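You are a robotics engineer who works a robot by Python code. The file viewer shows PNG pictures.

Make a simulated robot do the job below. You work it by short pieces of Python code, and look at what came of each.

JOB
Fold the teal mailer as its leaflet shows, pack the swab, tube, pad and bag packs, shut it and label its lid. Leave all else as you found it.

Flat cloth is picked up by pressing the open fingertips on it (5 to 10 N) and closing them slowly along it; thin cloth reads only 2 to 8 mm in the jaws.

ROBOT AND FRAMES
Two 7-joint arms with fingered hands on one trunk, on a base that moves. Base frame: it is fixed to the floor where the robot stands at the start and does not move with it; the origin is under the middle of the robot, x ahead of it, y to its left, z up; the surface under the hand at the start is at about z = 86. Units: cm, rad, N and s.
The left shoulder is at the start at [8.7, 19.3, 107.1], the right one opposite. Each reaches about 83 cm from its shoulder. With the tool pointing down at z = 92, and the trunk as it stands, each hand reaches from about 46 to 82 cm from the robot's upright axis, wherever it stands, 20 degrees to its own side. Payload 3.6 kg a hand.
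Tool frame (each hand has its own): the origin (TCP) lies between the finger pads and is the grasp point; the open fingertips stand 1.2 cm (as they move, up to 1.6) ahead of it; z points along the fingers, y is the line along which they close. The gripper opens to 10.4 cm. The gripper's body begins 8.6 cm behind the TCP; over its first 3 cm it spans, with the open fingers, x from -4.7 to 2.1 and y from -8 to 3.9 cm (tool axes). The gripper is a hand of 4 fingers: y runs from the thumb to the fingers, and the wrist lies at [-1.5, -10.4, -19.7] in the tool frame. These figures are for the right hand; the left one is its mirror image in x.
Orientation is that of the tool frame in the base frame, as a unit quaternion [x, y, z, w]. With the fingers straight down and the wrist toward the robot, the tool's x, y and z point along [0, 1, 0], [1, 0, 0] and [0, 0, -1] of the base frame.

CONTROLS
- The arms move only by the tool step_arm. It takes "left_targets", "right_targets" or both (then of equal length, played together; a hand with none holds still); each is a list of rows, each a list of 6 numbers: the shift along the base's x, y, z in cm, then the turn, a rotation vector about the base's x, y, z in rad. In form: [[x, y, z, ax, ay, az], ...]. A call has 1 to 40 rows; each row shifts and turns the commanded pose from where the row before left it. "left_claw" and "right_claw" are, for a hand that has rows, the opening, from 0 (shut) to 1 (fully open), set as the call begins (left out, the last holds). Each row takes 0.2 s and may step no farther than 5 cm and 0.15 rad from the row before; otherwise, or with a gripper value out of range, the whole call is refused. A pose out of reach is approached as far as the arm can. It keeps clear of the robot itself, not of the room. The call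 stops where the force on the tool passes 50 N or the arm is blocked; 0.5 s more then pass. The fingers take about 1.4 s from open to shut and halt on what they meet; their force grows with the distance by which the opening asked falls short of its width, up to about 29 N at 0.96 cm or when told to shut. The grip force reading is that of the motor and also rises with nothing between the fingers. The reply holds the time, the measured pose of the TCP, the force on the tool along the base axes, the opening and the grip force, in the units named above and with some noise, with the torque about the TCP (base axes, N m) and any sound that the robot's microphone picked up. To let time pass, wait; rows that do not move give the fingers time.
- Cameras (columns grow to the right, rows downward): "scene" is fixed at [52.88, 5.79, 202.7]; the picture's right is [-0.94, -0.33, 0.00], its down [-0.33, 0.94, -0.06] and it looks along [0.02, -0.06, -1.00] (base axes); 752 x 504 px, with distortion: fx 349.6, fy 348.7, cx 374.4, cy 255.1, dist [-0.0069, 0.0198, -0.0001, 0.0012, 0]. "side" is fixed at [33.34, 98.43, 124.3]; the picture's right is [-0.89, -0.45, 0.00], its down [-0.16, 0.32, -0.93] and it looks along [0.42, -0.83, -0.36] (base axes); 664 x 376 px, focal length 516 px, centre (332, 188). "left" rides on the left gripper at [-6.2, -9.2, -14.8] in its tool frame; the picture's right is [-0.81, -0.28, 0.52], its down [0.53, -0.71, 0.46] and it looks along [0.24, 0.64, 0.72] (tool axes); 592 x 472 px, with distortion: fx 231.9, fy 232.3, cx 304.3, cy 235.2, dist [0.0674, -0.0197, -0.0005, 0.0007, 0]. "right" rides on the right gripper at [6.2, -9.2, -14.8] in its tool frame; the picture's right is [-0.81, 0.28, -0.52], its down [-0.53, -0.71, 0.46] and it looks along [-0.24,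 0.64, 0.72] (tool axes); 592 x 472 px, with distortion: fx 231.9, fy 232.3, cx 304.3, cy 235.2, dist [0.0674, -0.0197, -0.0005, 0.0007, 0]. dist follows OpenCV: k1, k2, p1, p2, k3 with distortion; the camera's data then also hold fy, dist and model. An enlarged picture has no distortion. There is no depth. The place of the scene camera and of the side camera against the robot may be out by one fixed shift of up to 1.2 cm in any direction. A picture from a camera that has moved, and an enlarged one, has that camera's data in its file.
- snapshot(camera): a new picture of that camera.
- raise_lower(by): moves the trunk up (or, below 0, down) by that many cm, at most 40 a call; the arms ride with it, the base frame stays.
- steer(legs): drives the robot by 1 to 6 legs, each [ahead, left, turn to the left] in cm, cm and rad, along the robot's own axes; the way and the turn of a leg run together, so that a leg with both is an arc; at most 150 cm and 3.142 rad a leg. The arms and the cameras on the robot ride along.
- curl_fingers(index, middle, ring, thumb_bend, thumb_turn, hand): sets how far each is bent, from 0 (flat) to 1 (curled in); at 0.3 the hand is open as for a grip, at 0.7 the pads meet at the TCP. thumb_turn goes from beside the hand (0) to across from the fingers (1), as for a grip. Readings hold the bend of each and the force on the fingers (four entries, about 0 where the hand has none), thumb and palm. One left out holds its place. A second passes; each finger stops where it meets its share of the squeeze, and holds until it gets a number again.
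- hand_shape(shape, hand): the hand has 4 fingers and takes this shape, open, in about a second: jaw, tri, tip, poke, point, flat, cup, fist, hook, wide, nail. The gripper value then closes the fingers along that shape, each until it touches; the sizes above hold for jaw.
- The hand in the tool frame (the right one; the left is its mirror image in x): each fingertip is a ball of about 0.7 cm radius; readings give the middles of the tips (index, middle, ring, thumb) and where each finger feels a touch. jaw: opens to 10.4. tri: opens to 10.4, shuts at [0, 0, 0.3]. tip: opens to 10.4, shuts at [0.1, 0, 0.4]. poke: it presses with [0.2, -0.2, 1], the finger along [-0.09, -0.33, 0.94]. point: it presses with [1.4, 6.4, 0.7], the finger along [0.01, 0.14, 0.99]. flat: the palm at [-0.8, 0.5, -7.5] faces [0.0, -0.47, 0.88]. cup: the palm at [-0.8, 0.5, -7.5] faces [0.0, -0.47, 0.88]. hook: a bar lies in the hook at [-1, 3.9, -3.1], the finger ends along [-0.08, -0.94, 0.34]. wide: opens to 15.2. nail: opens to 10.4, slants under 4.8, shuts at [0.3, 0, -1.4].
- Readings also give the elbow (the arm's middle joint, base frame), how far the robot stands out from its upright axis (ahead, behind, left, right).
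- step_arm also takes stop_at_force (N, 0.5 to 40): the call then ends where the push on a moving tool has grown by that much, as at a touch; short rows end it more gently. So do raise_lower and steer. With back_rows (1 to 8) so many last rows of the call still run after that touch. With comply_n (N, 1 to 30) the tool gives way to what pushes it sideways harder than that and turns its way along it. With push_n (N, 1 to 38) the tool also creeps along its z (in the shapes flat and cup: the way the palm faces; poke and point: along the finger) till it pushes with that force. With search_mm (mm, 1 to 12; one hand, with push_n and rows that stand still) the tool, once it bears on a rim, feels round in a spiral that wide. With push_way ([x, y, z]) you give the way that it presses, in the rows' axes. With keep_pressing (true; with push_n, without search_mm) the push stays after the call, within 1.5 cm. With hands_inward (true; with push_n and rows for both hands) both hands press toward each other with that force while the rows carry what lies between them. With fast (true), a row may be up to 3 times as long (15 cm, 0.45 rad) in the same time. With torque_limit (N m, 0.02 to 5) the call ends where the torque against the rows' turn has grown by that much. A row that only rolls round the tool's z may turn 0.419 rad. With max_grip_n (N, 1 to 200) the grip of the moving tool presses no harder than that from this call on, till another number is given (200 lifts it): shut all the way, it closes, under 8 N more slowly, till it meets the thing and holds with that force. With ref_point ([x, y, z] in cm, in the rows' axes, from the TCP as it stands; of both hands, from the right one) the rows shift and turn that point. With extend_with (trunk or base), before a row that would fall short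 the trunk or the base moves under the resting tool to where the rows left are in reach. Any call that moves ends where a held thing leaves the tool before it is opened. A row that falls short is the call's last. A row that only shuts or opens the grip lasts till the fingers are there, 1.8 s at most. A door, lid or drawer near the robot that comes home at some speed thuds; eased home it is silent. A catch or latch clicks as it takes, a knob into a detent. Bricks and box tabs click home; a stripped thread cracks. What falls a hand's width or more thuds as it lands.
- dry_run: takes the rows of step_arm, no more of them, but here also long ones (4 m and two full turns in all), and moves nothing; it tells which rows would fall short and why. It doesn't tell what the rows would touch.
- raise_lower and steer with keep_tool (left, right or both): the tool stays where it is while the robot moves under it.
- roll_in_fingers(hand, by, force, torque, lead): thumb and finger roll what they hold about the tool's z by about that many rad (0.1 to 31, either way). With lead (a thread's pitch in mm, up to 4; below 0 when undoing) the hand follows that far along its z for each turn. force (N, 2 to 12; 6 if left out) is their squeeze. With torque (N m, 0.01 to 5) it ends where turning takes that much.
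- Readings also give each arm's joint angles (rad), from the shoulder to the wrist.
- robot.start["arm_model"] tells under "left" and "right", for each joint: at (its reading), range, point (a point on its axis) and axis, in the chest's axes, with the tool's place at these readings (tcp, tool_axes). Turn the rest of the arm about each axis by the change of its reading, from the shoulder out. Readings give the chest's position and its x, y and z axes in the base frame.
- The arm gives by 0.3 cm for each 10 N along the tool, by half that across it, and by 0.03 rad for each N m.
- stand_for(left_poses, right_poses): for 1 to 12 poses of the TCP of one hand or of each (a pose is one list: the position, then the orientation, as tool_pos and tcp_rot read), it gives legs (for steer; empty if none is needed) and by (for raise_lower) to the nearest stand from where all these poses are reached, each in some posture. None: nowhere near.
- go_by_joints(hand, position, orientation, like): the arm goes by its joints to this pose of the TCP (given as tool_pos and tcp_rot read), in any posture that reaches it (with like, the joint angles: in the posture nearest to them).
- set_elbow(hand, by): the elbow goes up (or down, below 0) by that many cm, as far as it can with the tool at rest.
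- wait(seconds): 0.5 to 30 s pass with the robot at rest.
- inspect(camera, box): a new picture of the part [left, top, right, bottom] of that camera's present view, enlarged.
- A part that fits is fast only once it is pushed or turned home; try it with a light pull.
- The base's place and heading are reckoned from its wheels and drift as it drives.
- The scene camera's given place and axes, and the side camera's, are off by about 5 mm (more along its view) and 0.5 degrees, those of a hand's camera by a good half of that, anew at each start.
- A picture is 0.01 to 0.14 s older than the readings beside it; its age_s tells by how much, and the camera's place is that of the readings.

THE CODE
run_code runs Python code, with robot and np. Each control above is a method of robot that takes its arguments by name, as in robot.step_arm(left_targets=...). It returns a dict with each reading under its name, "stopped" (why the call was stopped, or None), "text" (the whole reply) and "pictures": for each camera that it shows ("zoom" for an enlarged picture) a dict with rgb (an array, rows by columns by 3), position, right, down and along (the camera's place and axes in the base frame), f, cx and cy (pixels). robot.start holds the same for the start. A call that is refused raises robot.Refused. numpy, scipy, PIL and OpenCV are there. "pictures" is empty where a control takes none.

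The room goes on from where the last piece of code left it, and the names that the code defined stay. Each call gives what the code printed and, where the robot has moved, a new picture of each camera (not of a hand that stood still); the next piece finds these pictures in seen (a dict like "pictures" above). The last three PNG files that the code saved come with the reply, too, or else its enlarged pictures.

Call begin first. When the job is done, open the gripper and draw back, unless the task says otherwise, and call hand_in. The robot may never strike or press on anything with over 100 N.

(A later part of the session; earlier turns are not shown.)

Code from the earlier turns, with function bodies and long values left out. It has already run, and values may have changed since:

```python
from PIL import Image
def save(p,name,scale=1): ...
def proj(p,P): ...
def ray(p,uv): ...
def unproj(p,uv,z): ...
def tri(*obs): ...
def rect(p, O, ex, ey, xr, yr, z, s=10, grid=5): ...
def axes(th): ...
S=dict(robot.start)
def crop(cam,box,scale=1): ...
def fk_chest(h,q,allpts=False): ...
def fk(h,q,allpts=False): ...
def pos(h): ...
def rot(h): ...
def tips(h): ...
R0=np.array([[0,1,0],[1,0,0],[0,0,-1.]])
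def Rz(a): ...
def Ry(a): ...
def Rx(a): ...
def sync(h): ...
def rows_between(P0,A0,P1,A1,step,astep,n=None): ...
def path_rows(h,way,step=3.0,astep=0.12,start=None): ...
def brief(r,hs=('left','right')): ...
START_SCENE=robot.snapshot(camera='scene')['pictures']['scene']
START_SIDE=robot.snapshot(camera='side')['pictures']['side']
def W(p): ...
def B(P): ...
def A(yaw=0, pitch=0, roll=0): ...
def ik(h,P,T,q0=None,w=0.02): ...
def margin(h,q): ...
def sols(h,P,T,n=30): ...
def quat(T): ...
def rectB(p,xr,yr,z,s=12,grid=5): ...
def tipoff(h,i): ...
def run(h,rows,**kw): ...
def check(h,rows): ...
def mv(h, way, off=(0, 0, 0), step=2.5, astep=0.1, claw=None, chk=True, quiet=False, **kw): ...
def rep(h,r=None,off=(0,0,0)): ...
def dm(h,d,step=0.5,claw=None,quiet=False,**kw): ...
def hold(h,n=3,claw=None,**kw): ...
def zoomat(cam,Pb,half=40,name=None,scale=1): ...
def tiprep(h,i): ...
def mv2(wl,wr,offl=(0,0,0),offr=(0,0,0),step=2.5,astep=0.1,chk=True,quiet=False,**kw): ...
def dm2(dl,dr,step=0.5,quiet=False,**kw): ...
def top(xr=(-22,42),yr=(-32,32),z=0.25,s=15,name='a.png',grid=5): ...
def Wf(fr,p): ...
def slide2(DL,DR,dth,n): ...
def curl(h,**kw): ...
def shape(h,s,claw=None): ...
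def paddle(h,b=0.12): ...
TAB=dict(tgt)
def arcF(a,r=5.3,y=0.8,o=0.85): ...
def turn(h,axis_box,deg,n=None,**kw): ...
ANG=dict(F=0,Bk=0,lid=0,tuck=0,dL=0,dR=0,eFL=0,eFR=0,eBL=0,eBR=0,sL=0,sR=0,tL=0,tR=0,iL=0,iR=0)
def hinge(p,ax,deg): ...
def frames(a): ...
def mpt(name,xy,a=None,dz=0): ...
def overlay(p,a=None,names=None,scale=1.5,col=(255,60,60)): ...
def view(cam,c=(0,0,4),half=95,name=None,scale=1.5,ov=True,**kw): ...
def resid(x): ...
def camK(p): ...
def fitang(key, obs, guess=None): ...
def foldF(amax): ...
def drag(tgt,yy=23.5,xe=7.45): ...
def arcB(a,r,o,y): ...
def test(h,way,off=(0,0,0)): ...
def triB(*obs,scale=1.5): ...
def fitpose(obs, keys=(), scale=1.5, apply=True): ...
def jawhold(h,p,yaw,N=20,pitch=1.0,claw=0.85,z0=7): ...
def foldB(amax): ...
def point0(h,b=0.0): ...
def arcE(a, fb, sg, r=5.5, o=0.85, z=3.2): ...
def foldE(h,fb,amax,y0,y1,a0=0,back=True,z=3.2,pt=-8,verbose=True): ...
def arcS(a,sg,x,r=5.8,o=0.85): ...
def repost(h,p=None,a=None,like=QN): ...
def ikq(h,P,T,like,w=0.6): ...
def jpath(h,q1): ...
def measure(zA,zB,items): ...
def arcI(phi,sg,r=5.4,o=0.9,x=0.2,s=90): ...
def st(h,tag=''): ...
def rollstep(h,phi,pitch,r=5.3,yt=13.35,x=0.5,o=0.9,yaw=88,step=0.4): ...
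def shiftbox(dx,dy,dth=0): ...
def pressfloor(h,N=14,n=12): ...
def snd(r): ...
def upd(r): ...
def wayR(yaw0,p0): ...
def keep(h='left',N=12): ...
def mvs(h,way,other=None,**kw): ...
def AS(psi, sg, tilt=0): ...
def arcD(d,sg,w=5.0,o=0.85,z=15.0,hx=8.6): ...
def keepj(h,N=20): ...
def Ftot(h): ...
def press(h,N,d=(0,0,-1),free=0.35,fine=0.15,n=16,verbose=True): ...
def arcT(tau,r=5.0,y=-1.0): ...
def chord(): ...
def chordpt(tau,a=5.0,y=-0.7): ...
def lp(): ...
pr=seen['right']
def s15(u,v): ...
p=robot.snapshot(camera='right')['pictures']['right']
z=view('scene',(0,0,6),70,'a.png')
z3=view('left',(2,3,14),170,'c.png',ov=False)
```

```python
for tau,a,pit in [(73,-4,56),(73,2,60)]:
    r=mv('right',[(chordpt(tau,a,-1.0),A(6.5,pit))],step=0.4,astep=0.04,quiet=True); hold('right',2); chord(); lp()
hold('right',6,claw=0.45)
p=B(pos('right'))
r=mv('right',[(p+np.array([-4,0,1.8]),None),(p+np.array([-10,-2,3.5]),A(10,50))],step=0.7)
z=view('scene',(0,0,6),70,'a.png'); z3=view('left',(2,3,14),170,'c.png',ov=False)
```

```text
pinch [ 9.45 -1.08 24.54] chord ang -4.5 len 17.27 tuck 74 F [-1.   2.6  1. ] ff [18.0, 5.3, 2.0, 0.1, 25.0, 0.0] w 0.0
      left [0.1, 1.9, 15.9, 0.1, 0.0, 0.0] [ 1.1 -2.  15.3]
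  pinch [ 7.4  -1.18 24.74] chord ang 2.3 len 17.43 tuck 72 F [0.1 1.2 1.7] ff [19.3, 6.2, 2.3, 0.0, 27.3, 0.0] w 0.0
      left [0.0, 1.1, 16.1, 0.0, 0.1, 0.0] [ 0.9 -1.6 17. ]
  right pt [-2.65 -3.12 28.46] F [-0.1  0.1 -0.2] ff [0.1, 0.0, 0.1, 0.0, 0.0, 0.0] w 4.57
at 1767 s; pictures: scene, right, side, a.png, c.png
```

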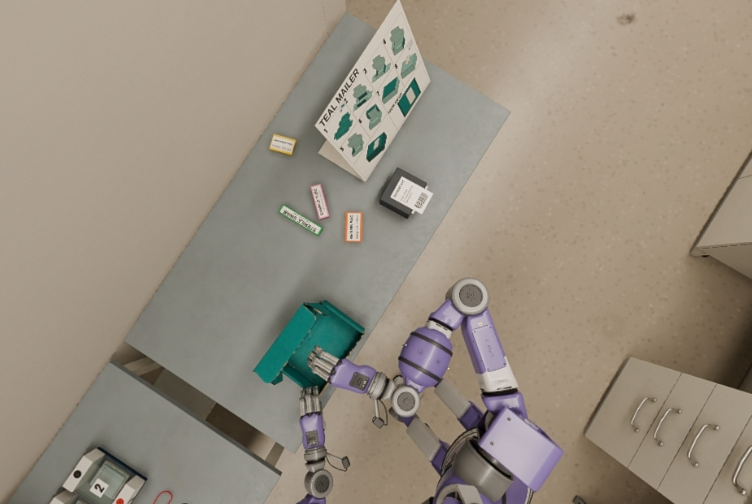

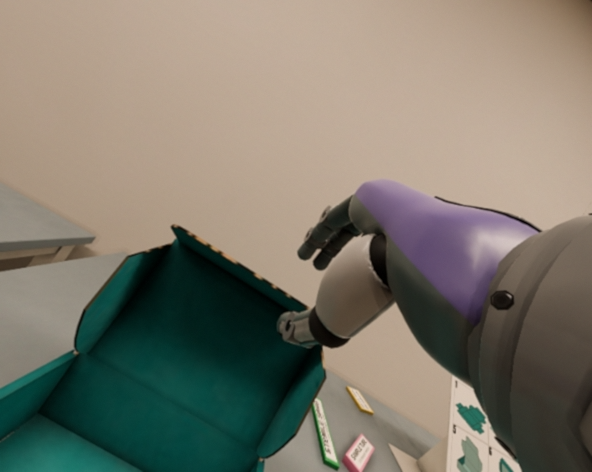

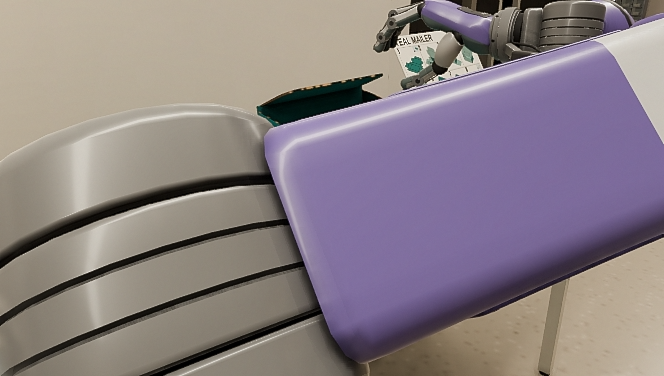

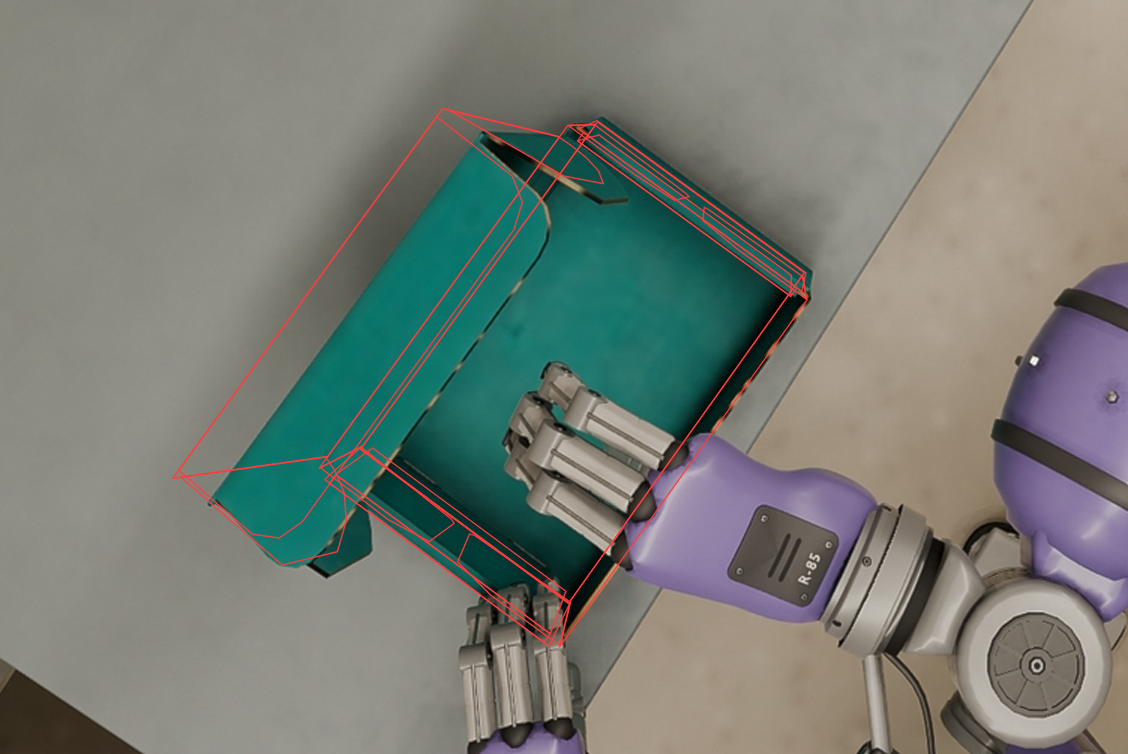

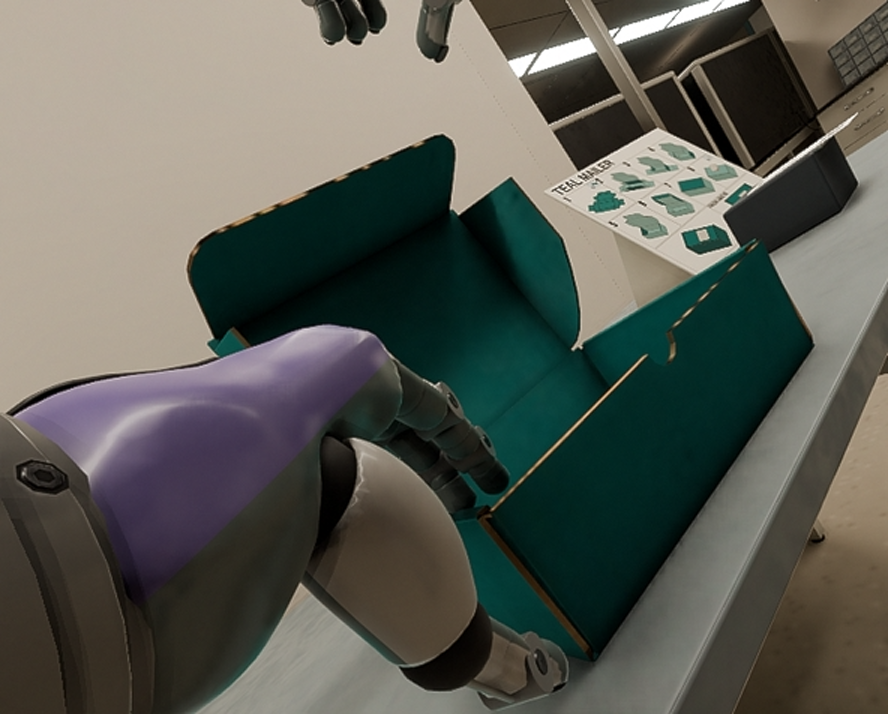

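```python
dm('left',(0,0,2.0),step=0.4,quiet=True)
mv('left',[((-12,21,17),A(-40,25))],step=1.5)
test('right',[((-9,-6,22),A(20,20)),((-6,-7,12.5),A(40,0))])
mv('right',[((-9,-6,22),A(20,20)),((-6,-7,12.5),A(40,0))],step=1.5,claw=0.6)
z4=view('right',(0,11,2),50,'b.png',ov=False); z3=view('left',(0,-11,2),50,'c.png',ov=False)
z=view('scene',(0,0,6),70,'a.png')
```

```text
left pt [-12.13  20.82  17.13] F [-0.5  0.1  0.9] ff [0.0, 0.0, 0.1, 0.1, 0.0, 0.0] w 6.28 
right right hand would fall short: row 1, 2, 3, 4 (row 1: joint 4 at its end (1 is at the shoulder); short by 2.0 cm and 0.105 rad; another posture of the arm reaches the last pose; with extend_with the robot looks for a place from which the rows are in reach)
NOT RUN: right hand would fall short: row 2, 3, 4, 5 (row 2: joint 4 at its end (1 is at the shoulder); short by 1.5 cm and 0.07 rad; another posture of the arm reaches the last pose; with extend_with the robot looks for a place from which the rows are in reach)
Traceback (most recent call last):
  File "code171", line 4, in <module>
    mv('right',[((-9,-6,22),A(20,20)),((-6,-7,12.5),A(40,0))],step=1.5,claw=0.6)
    ~~^^^^^^^^^^^^^^^^^^^^^^^^^^^^^^^^^^^^^^^^^^^^^^^^^^^^^^^^^^^^^^^^^^^^^^^^^^
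  File "code17", line 29, in mv
    if 'every row' not in t: print('NOT RUN:',t); raise RuntimeError('reach')
                                                  ^^^^^^^^^^^^^^^^^^^^^^^^^^^
RuntimeError: reach
at 1771 s; pictures: scene, left, side
```

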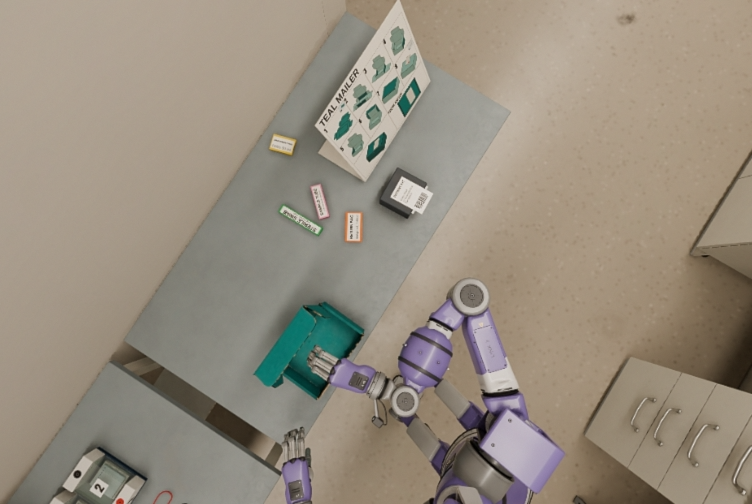

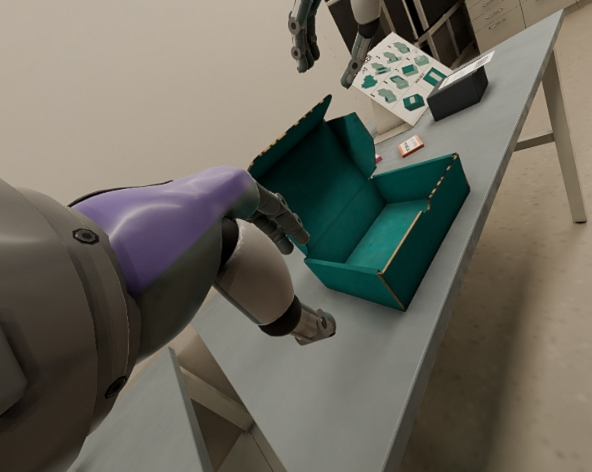

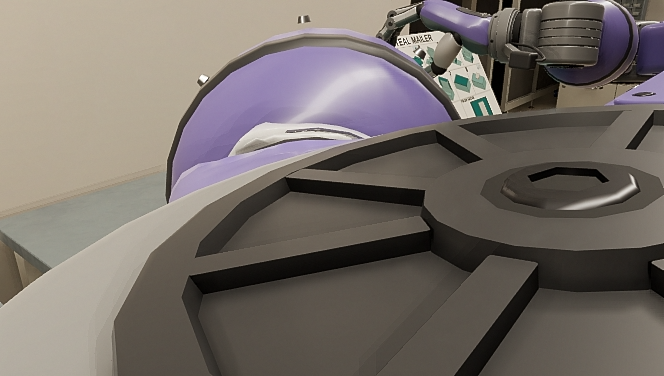

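```python
print(S['right_joint angles'],S['left_joint angles'],S['chest position'],S['robot x, y, heading'])
for way in ([((-4,-7,26),A(20,25)),((-5,-8,13),A(40,0))],[((-3.5,-8,27),A(25,20)),((-5,-8,20),A(35,5)),((-5,-8,13),A(40,0))],[((-4,-8,22),A(30,35)),((-5,-8,14),A(40,10))]):
    test('right',way)
```

```text
[1.726, 0.764, -1.353, 2.491, -0.044, -1.515, 1.389] [2.428, 1.686, -2.14, 2.485, 1.154, -0.449, 0.307] [15.95, 48.15, 121.34] [11.85, 49.71, -0.304]
right every row is in reach
right every row is in reach
right every row is in reach
at 1771 s; pictures: scene, side
```

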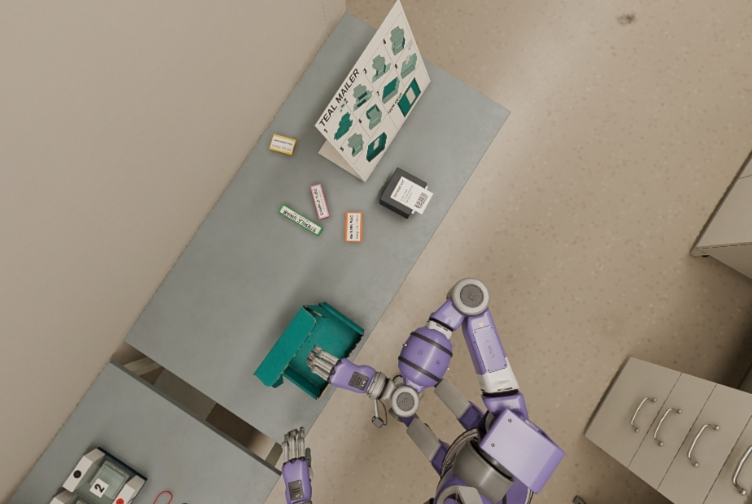

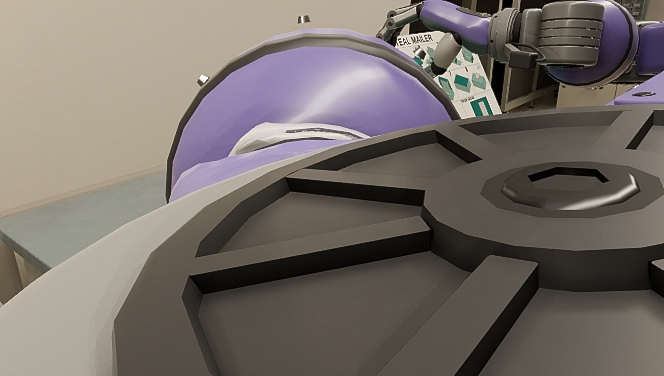

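```python
mv('right',[((-4,-8,22),A(30,35)),((-5,-8,14),A(40,5))],step=1.5)
z4=view('right',(0,11,2),50,'b.png',ov=False); z3=view('left',(0,-11,2),40,'c.png',ov=False)
z=view('scene',(0,0,6),70,'a.png')
```

```text
right pt [-4.84 -7.89 14.05] F [-0.4  0.8  0.1] ff [0.0, 0.1, 0.0, 0.0, 0.1, 0.0] w 4.57
at 1774 s; pictures: scene, right, side, b.png, c.png, a.png
```

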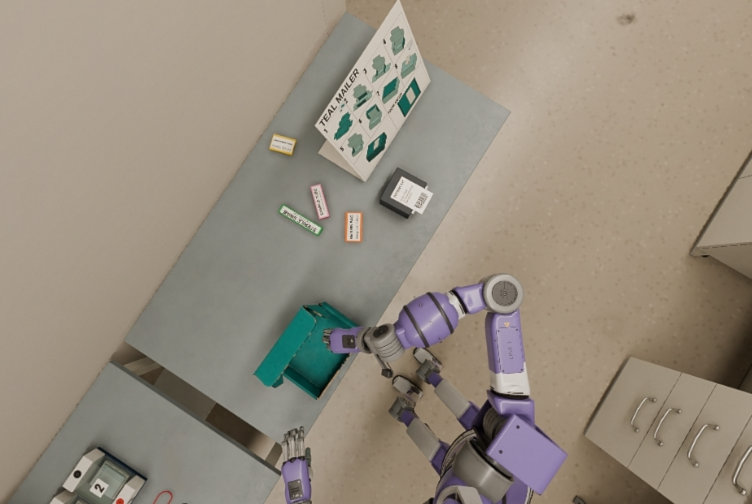

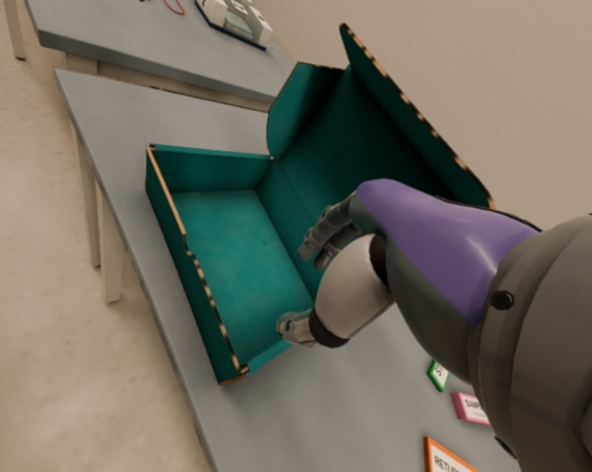

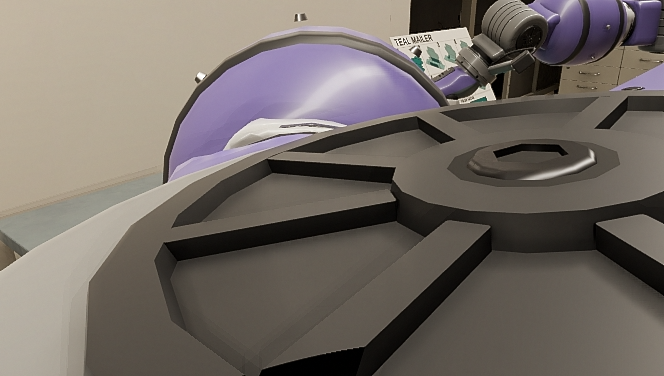

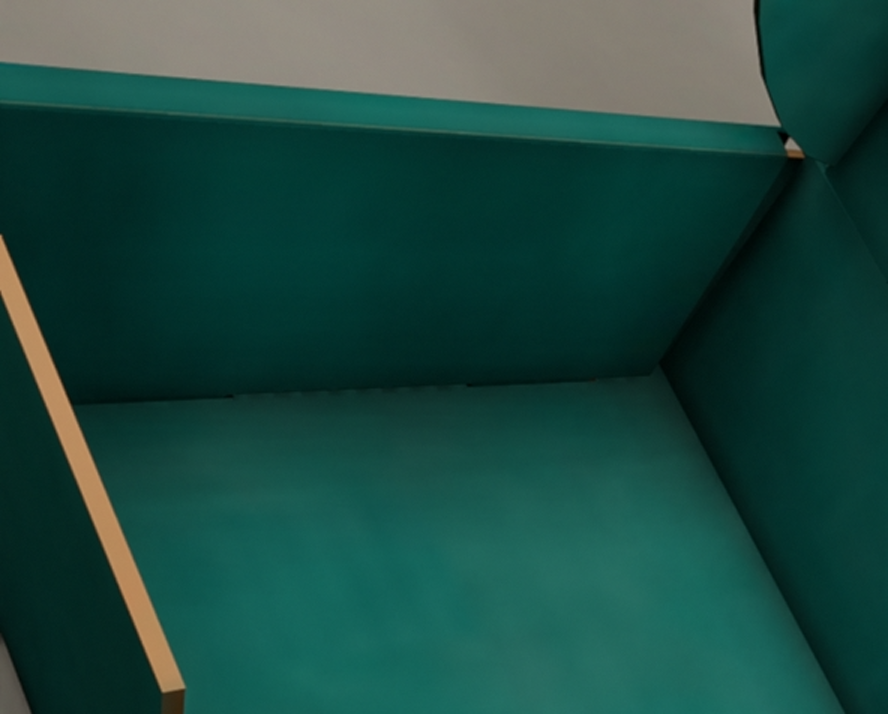

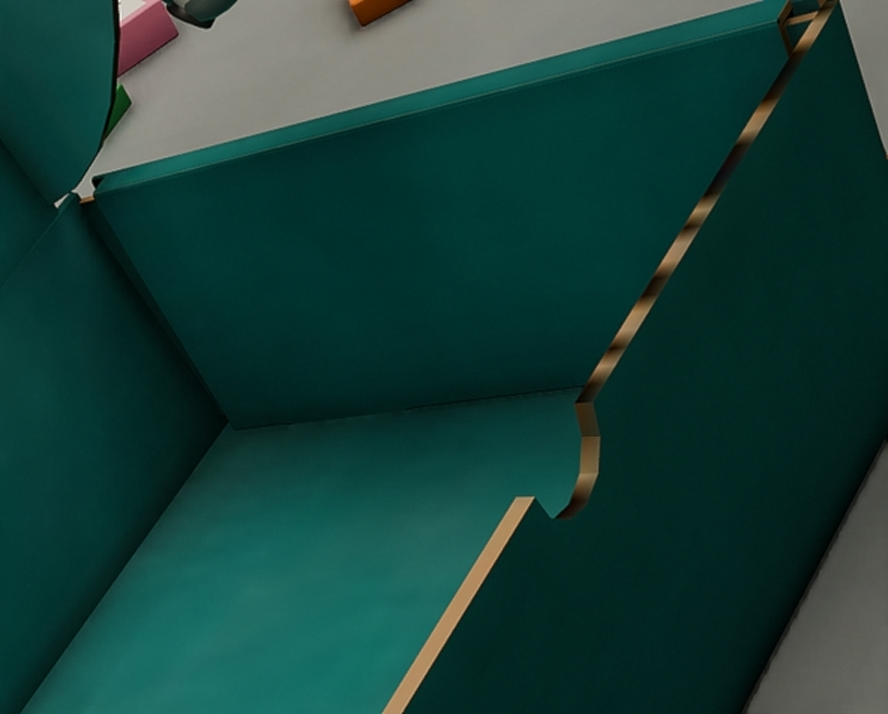

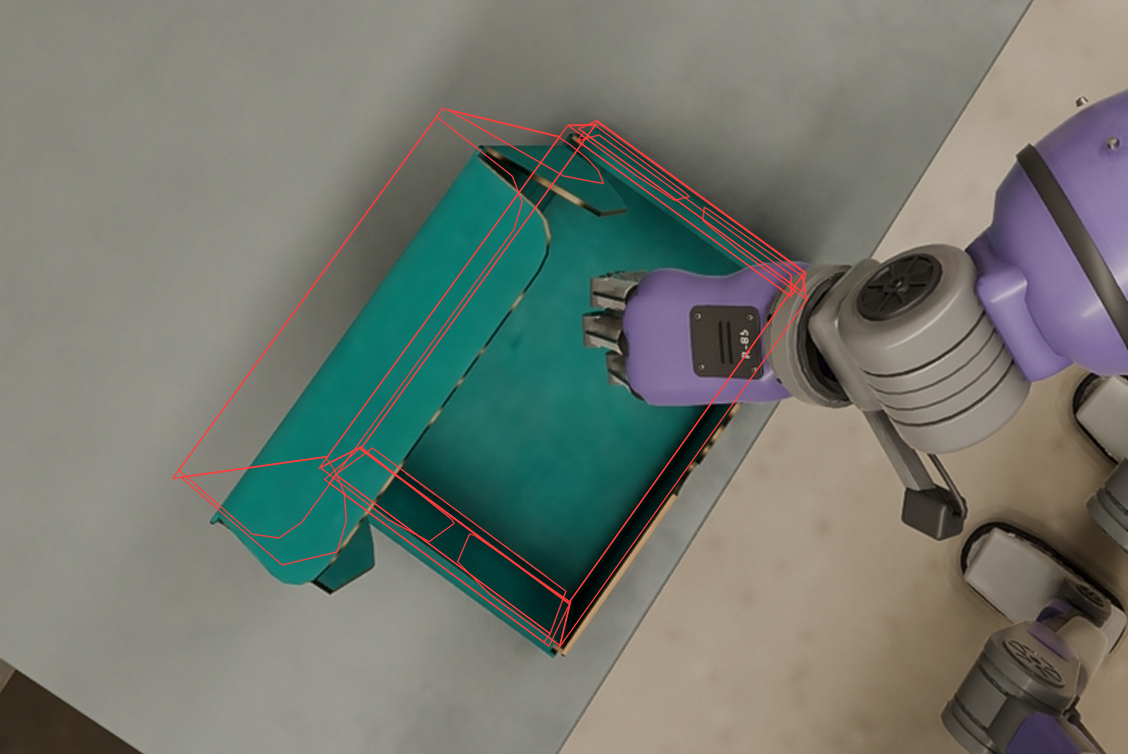

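```python
def RP():
    x,y,t=S['robot x, y, heading']; return np.array([x,y,0.]),np.degrees(t)
def RF(p):
    o,t=RP(); return o+Rz(t)@np.array(p,float)
def toRF(P):
    o,t=RP(); return (np.array(P,float)-o)@Rz(t)
def Aw(yaw,pitch=0,roll=0): return Rz(yaw)@Ry(-pitch)@Rx(roll)@R0
def Ar(yaw,pitch=0,roll=0): return Aw(RP()[1]+yaw,pitch,roll)
def TF(P): return (np.array(P,float)-TAB['O'])@Rz(TAB['th'])
def TW(p): return TAB['O']+Rz(TAB['th'])@np.array(p,float)
def mvw(h,way,**kw): return mv(h,[(B(p),a) for p,a in way],**kw)
def testw(h,way,**kw): return test(h,[(B(p),a) for p,a in way],**kw)
print(toRF(pos('left')),toRF(pos('right')),TF(RP()[0]),S['stands out'],S['trunk travel left (down, up)'])
for w in ([(RF((36,45,104)),Ar(0,10)),(RF((20,55,100)),Ar(40,0))],[(RF((38,45,104)),Ar(0,10)),(RF((25,58,102)),Ar(30,0))],[(RF((38,45,104)),Ar(0,10)),(RF((10,60,100)),Ar(60,0))]):
    testw('left',w)
```

```text
[ 40.41972089  18.85370954 103.18      ] [ 48.17016999  -9.55909635 100.05      ] [-46.95839346   3.76375482 -86.        ] [55.0, 26.0, 57.4, 50.0] [-43.3, 10.3]
left every row is in reach
left every row is in reach
left left hand would fall short: row 14, 15, 16 (row 14: joint 2 at its end (1 is at the shoulder); short by 1.8 cm and 0.052 rad; another posture of the arm reaches the last pose; with extend_with the robot looks for a place from which the rows are in reach)
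at 1774 s; pictures: scene, side
```

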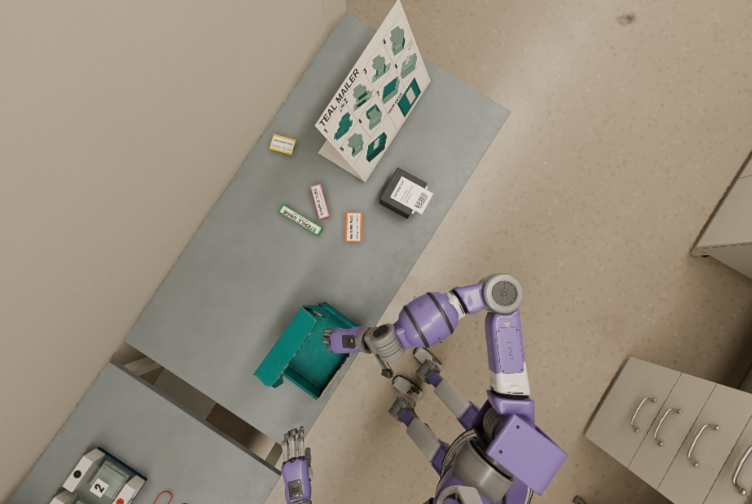

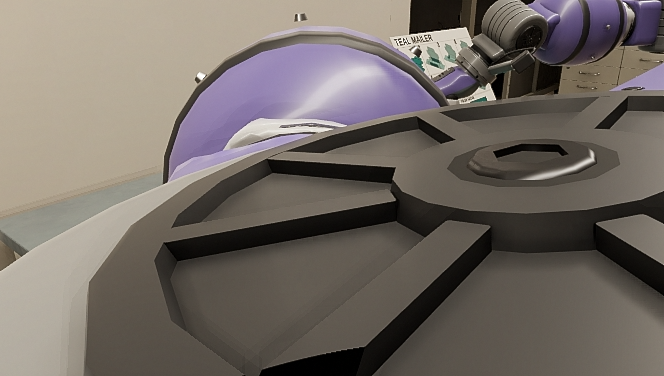

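```python
zs=robot.inspect(camera='scene',box=[255,120,450,251])['pictures']['zoom']; save(zs,'a.png',2); print(zs['rgb'].shape)
save(START_SIDE,'b.png',2)
```

```text
(503, 752, 3)
at 1774 s; pictures: a.png, b.png
```

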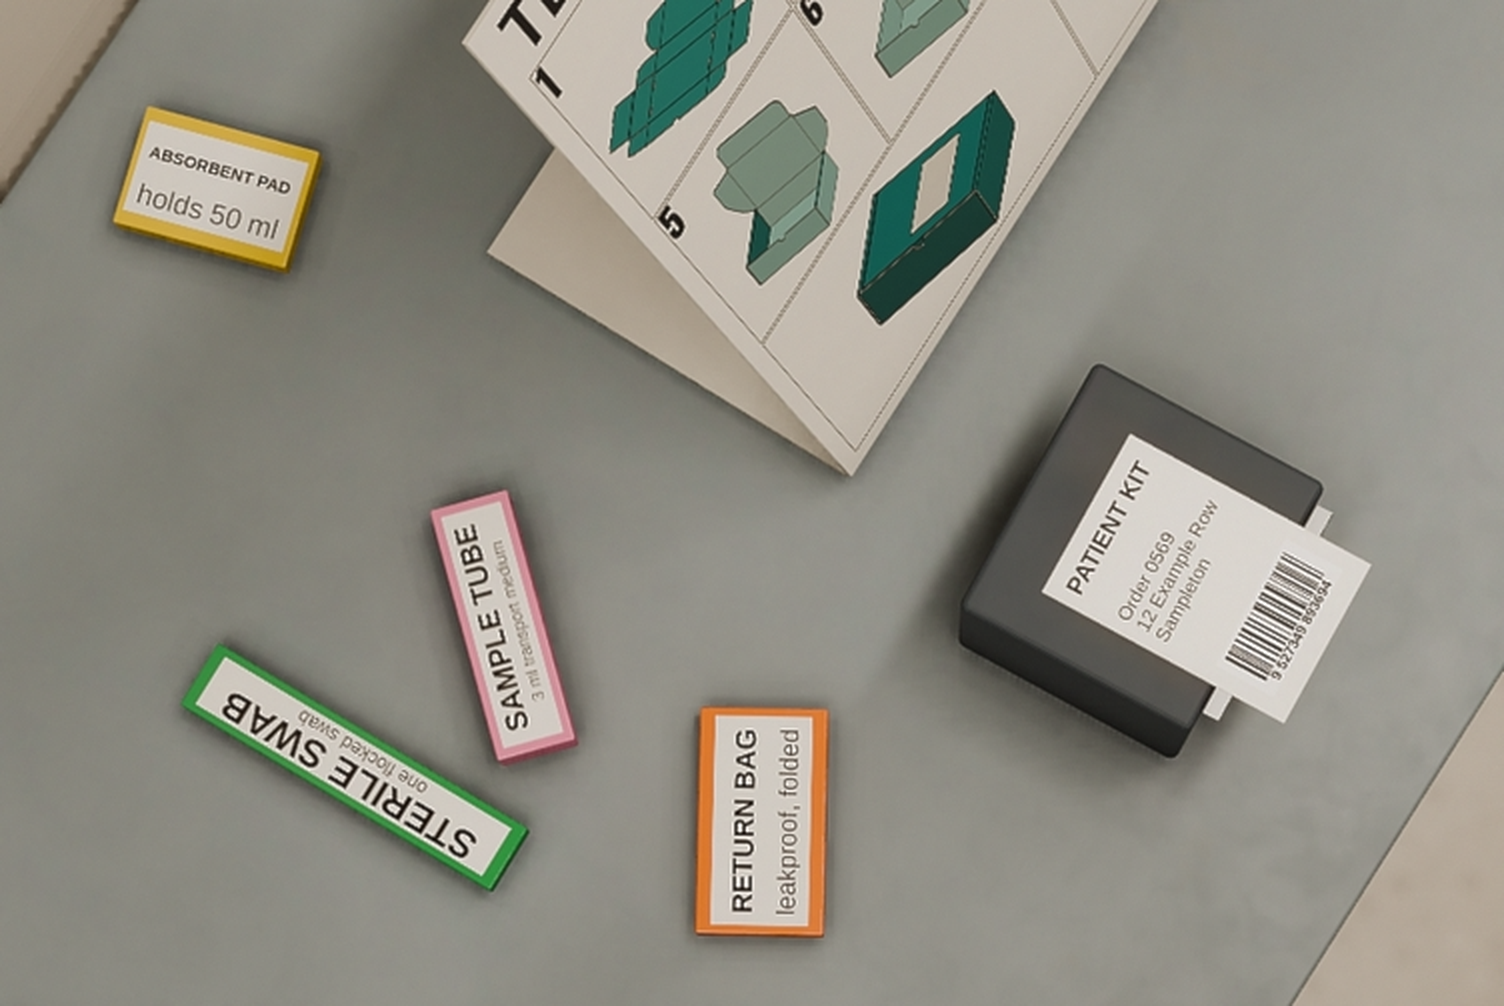

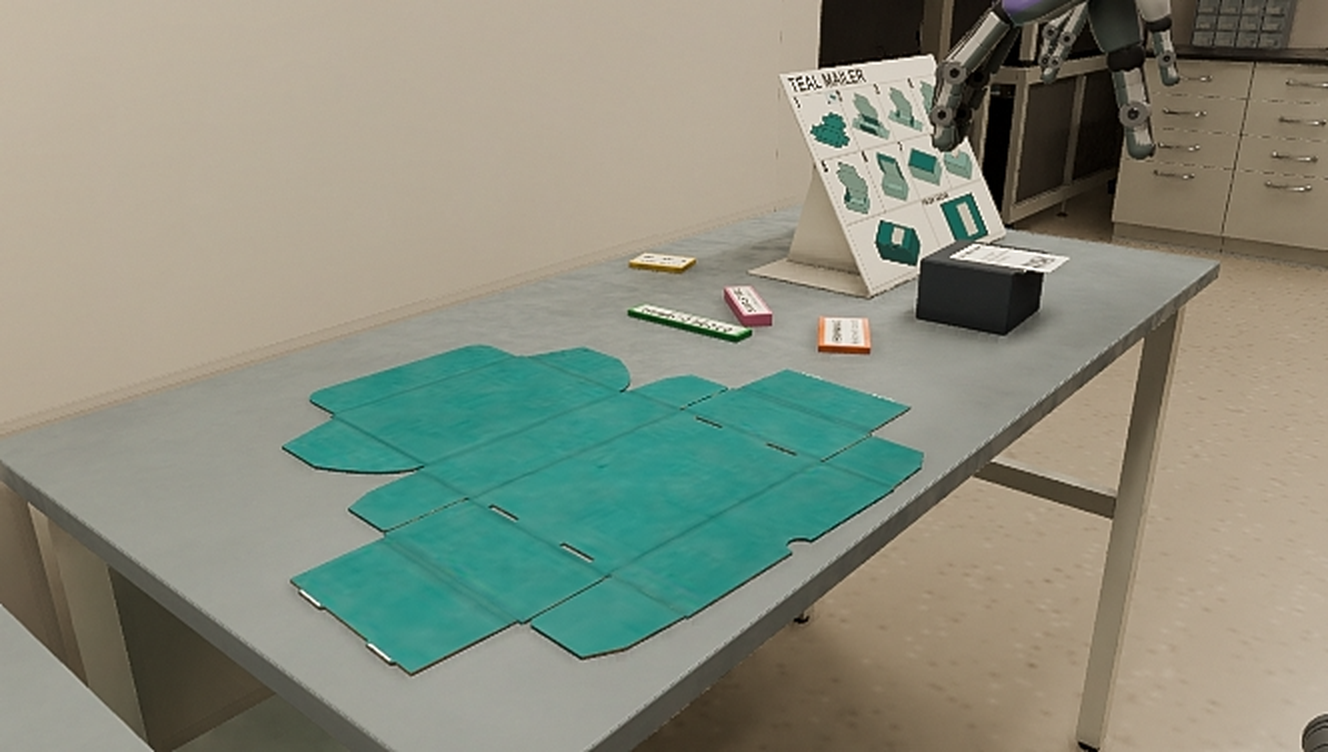

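```python
def up2(p,uv,z,s=2): return unproj(p,((uv[0]+0.5)/s-0.5,(uv[1]+0.5)/s-0.5),z)
PK={}
for n,h,c in [('swab',1.3,[(219,644),(526,828),(490,888),(181,704)]),('tube',2.3,[(506,490),(577,738),(501,759),(431,511)]),('pad',1.2,[(148,106),(319,151),(286,267),(113,222)]),('bag',1.3,[(828,709),(824,935),(696,932),(701,707)])]:
    P=np.array([up2(zs,u,86+h) for u in c]); d=(P[1]-P[0]+P[2]-P[3])/2; e=(P[3]-P[0]+P[2]-P[1])/2
    PK[n]=dict(c=P.mean(0),ang=np.degrees(np.arctan2(d[1],d[0])),L=np.linalg.norm(d),w=np.linalg.norm(e),h=h)
    print(n,PK[n]['c'].round(1),'TF',TF(PK[n]['c']).round(1),round(PK[n]['ang'],1),round(PK[n]['L'],1),round(PK[n]['w'],1))
for n,u,zz in [('stand front-left',(850,475),86.3),('stand base rear-left',(488,254),86.3),('disp',(1172,757),86),('disp',(960,640),86)]:
    P=up2(zs,u,zz); print(n,P.round(1),TF(P).round(1))
X,e=tri((zs,(462/2,42/2)),(START_SIDE,(779/2,74/2))); print('stand top-left',X.round(1),TF(X).round(1),e)
for n,u,v in [('swab',(490,888),(736,335)),('tube',(501,759),(743,313)),('bag',(696,932),(818,347)),('pad',(286,267),(681,267))]:
    print(n,tri((zs,(u[0]/2,u[1]/2)),(START_SIDE,(v[0]/2,v[1]/2))))
def pose(P,R): return [float(x) for x in P]+[float(x) for x in quat(R)]
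c=PK['swab']['c']
print(robot.stand_for(right_poses=[pose([c[0],c[1],87],Aw(PK['swab']['ang']-90 if PK['swab']['ang']>0 else PK['swab']['ang']+90,0))])['text'])
c=PK['pad']['c']
print(robot.stand_for(right_poses=[pose([c[0],c[1],87],Aw(9,0))])['text'])
print(robot.stand_for(left_poses=[pose([c[0],c[1],87],Aw(-81,0))])['text'])
```

```text
swab [82.6 -4.2 87.3] TF [ 34.2 -32.6   1.3] 168.6 15.7 3.1
tube [ 78.4 -12.1  88.3] TF [ 31.9 -41.3   2.3] 125.7 11.3 3.4
pad [ 97.3 -26.4  87.2] TF [ 53.5 -50.9   1.2] -175.4 7.9 5.4
bag [65.  -7.9 87.3] TF [ 17.9 -40.2   1.3] 108.6 9.9 5.5
stand front-left [ 66.7 -23.8  86.3] [ 23.1 -55.3   0.3]
stand base rear-left [ 85.2 -27.8  86.3] [ 42.1 -55.    0.3]
disp [ 49.1 -16.7  86. ] [  4.4 -52.4   0. ]
disp [ 59.7 -18.5  86. ] [ 15.1 -51.8   0. ]
stand top-left [ 81.2 -27.  112.6] [ 38.  -55.1  26.6] [0.08, 0.08]
swab (array([75.23933818, -1.15461482, 86.99480827]), [0.03, 0.03])
tube (array([76.62733484, -6.5240227 , 87.79737891]), [0.1, 0.1])
bag (array([66.16601285, -2.36612774, 86.62884124]), [0.01, 0.01])
pad (array([ 93.21579103, -24.03116322,  87.03155855]), [0.07, 0.07])
legs: [[37.5, -7.5, 0.0]]
by: 0.0
legs: [[37.5, -30.0, 0.0], [0.0, 0.0, 0.262]]
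by: -10.0
legs: [[37.5, -52.5, 0.0], [0.0, 0.0, -0.262]]
by: -10.0
at 1774 s; pictures: scene, side
```

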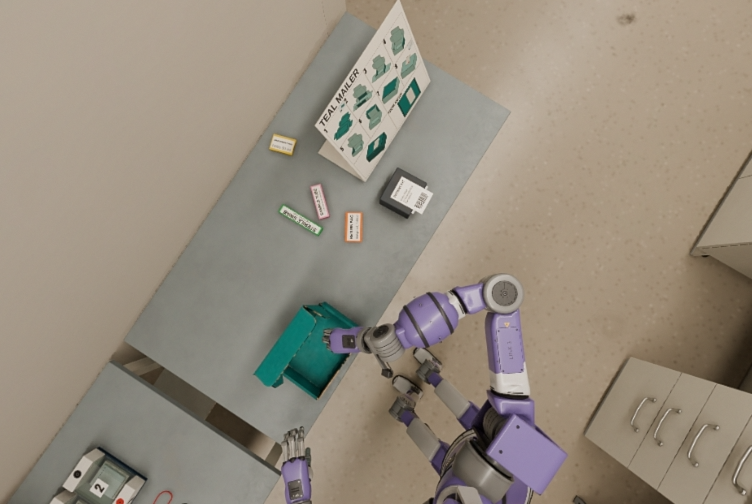

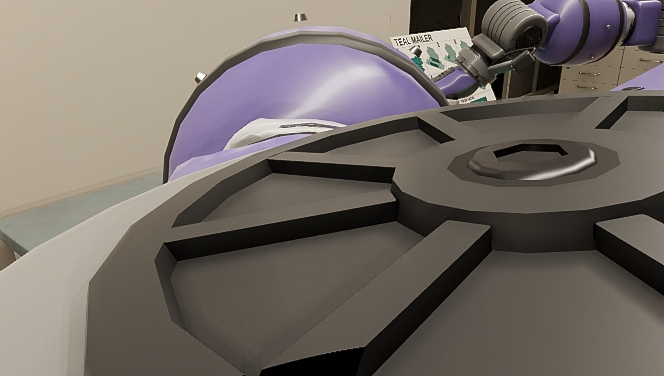

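```python
zr=robot.inspect(camera='scene',box=[330,290,640,498])['pictures']['zoom']; save(zr,'a.png',1.6)
save(START_SCENE,'b.png',1.6)
print(robot.start['arm_model']['left'] if isinstance(robot.start['arm_model'],dict) else robot.start['arm_model'])
print(S['chest axes'])
```

```text
{'at': [0.21625, 1.26973, 1.11125, 2.10295, 1.47009, -1.70327, 0.26058], 'range': [[-1.15192, 2.96706], [-0.40143, 2.56563], [-2.56563, 2.56563], [0.03491, 2.51327], [-2.86234, 2.86234], [-2.00713, 2.00713], [-3.00197, 3.00197]], 'point': [[2.0, 12.46, 0.0], [2.0, 19.26, 0.0], [2.6, 28.2, -2.71], [4.71, 49.83, -6.32], [6.93, 50.27, 3.08], [10.51, 45.26, 21.67], [15.71, 45.26, 19.9]], 'axis': [[0.0, -1.0, 0.0], [0.9767, 0.0, 0.2146], [-0.0636, -0.955, 0.2896], [0.9663, -0.1315, -0.2215], [-0.1828, 0.2557, -0.9493], [-0.0834, -0.9661, -0.2442], [-0.9469, 0.0005, 0.3215]], 'slides': [False, False, False, False, False, False, False], 'tcp': [30.24, 43.75, 11.24], 'tool_axes': [[0.0005, 1.0, 0.0002], [0.8266, -0.0006, 0.5628], [0.5628, -0.0001, -0.8266]]}
[[0.8662, -0.2687, -0.4212], [0.2963, 0.9551, 0.0], [0.4023, -0.1248, 0.907]]
at 1774 s; pictures: a.png, b.png
```

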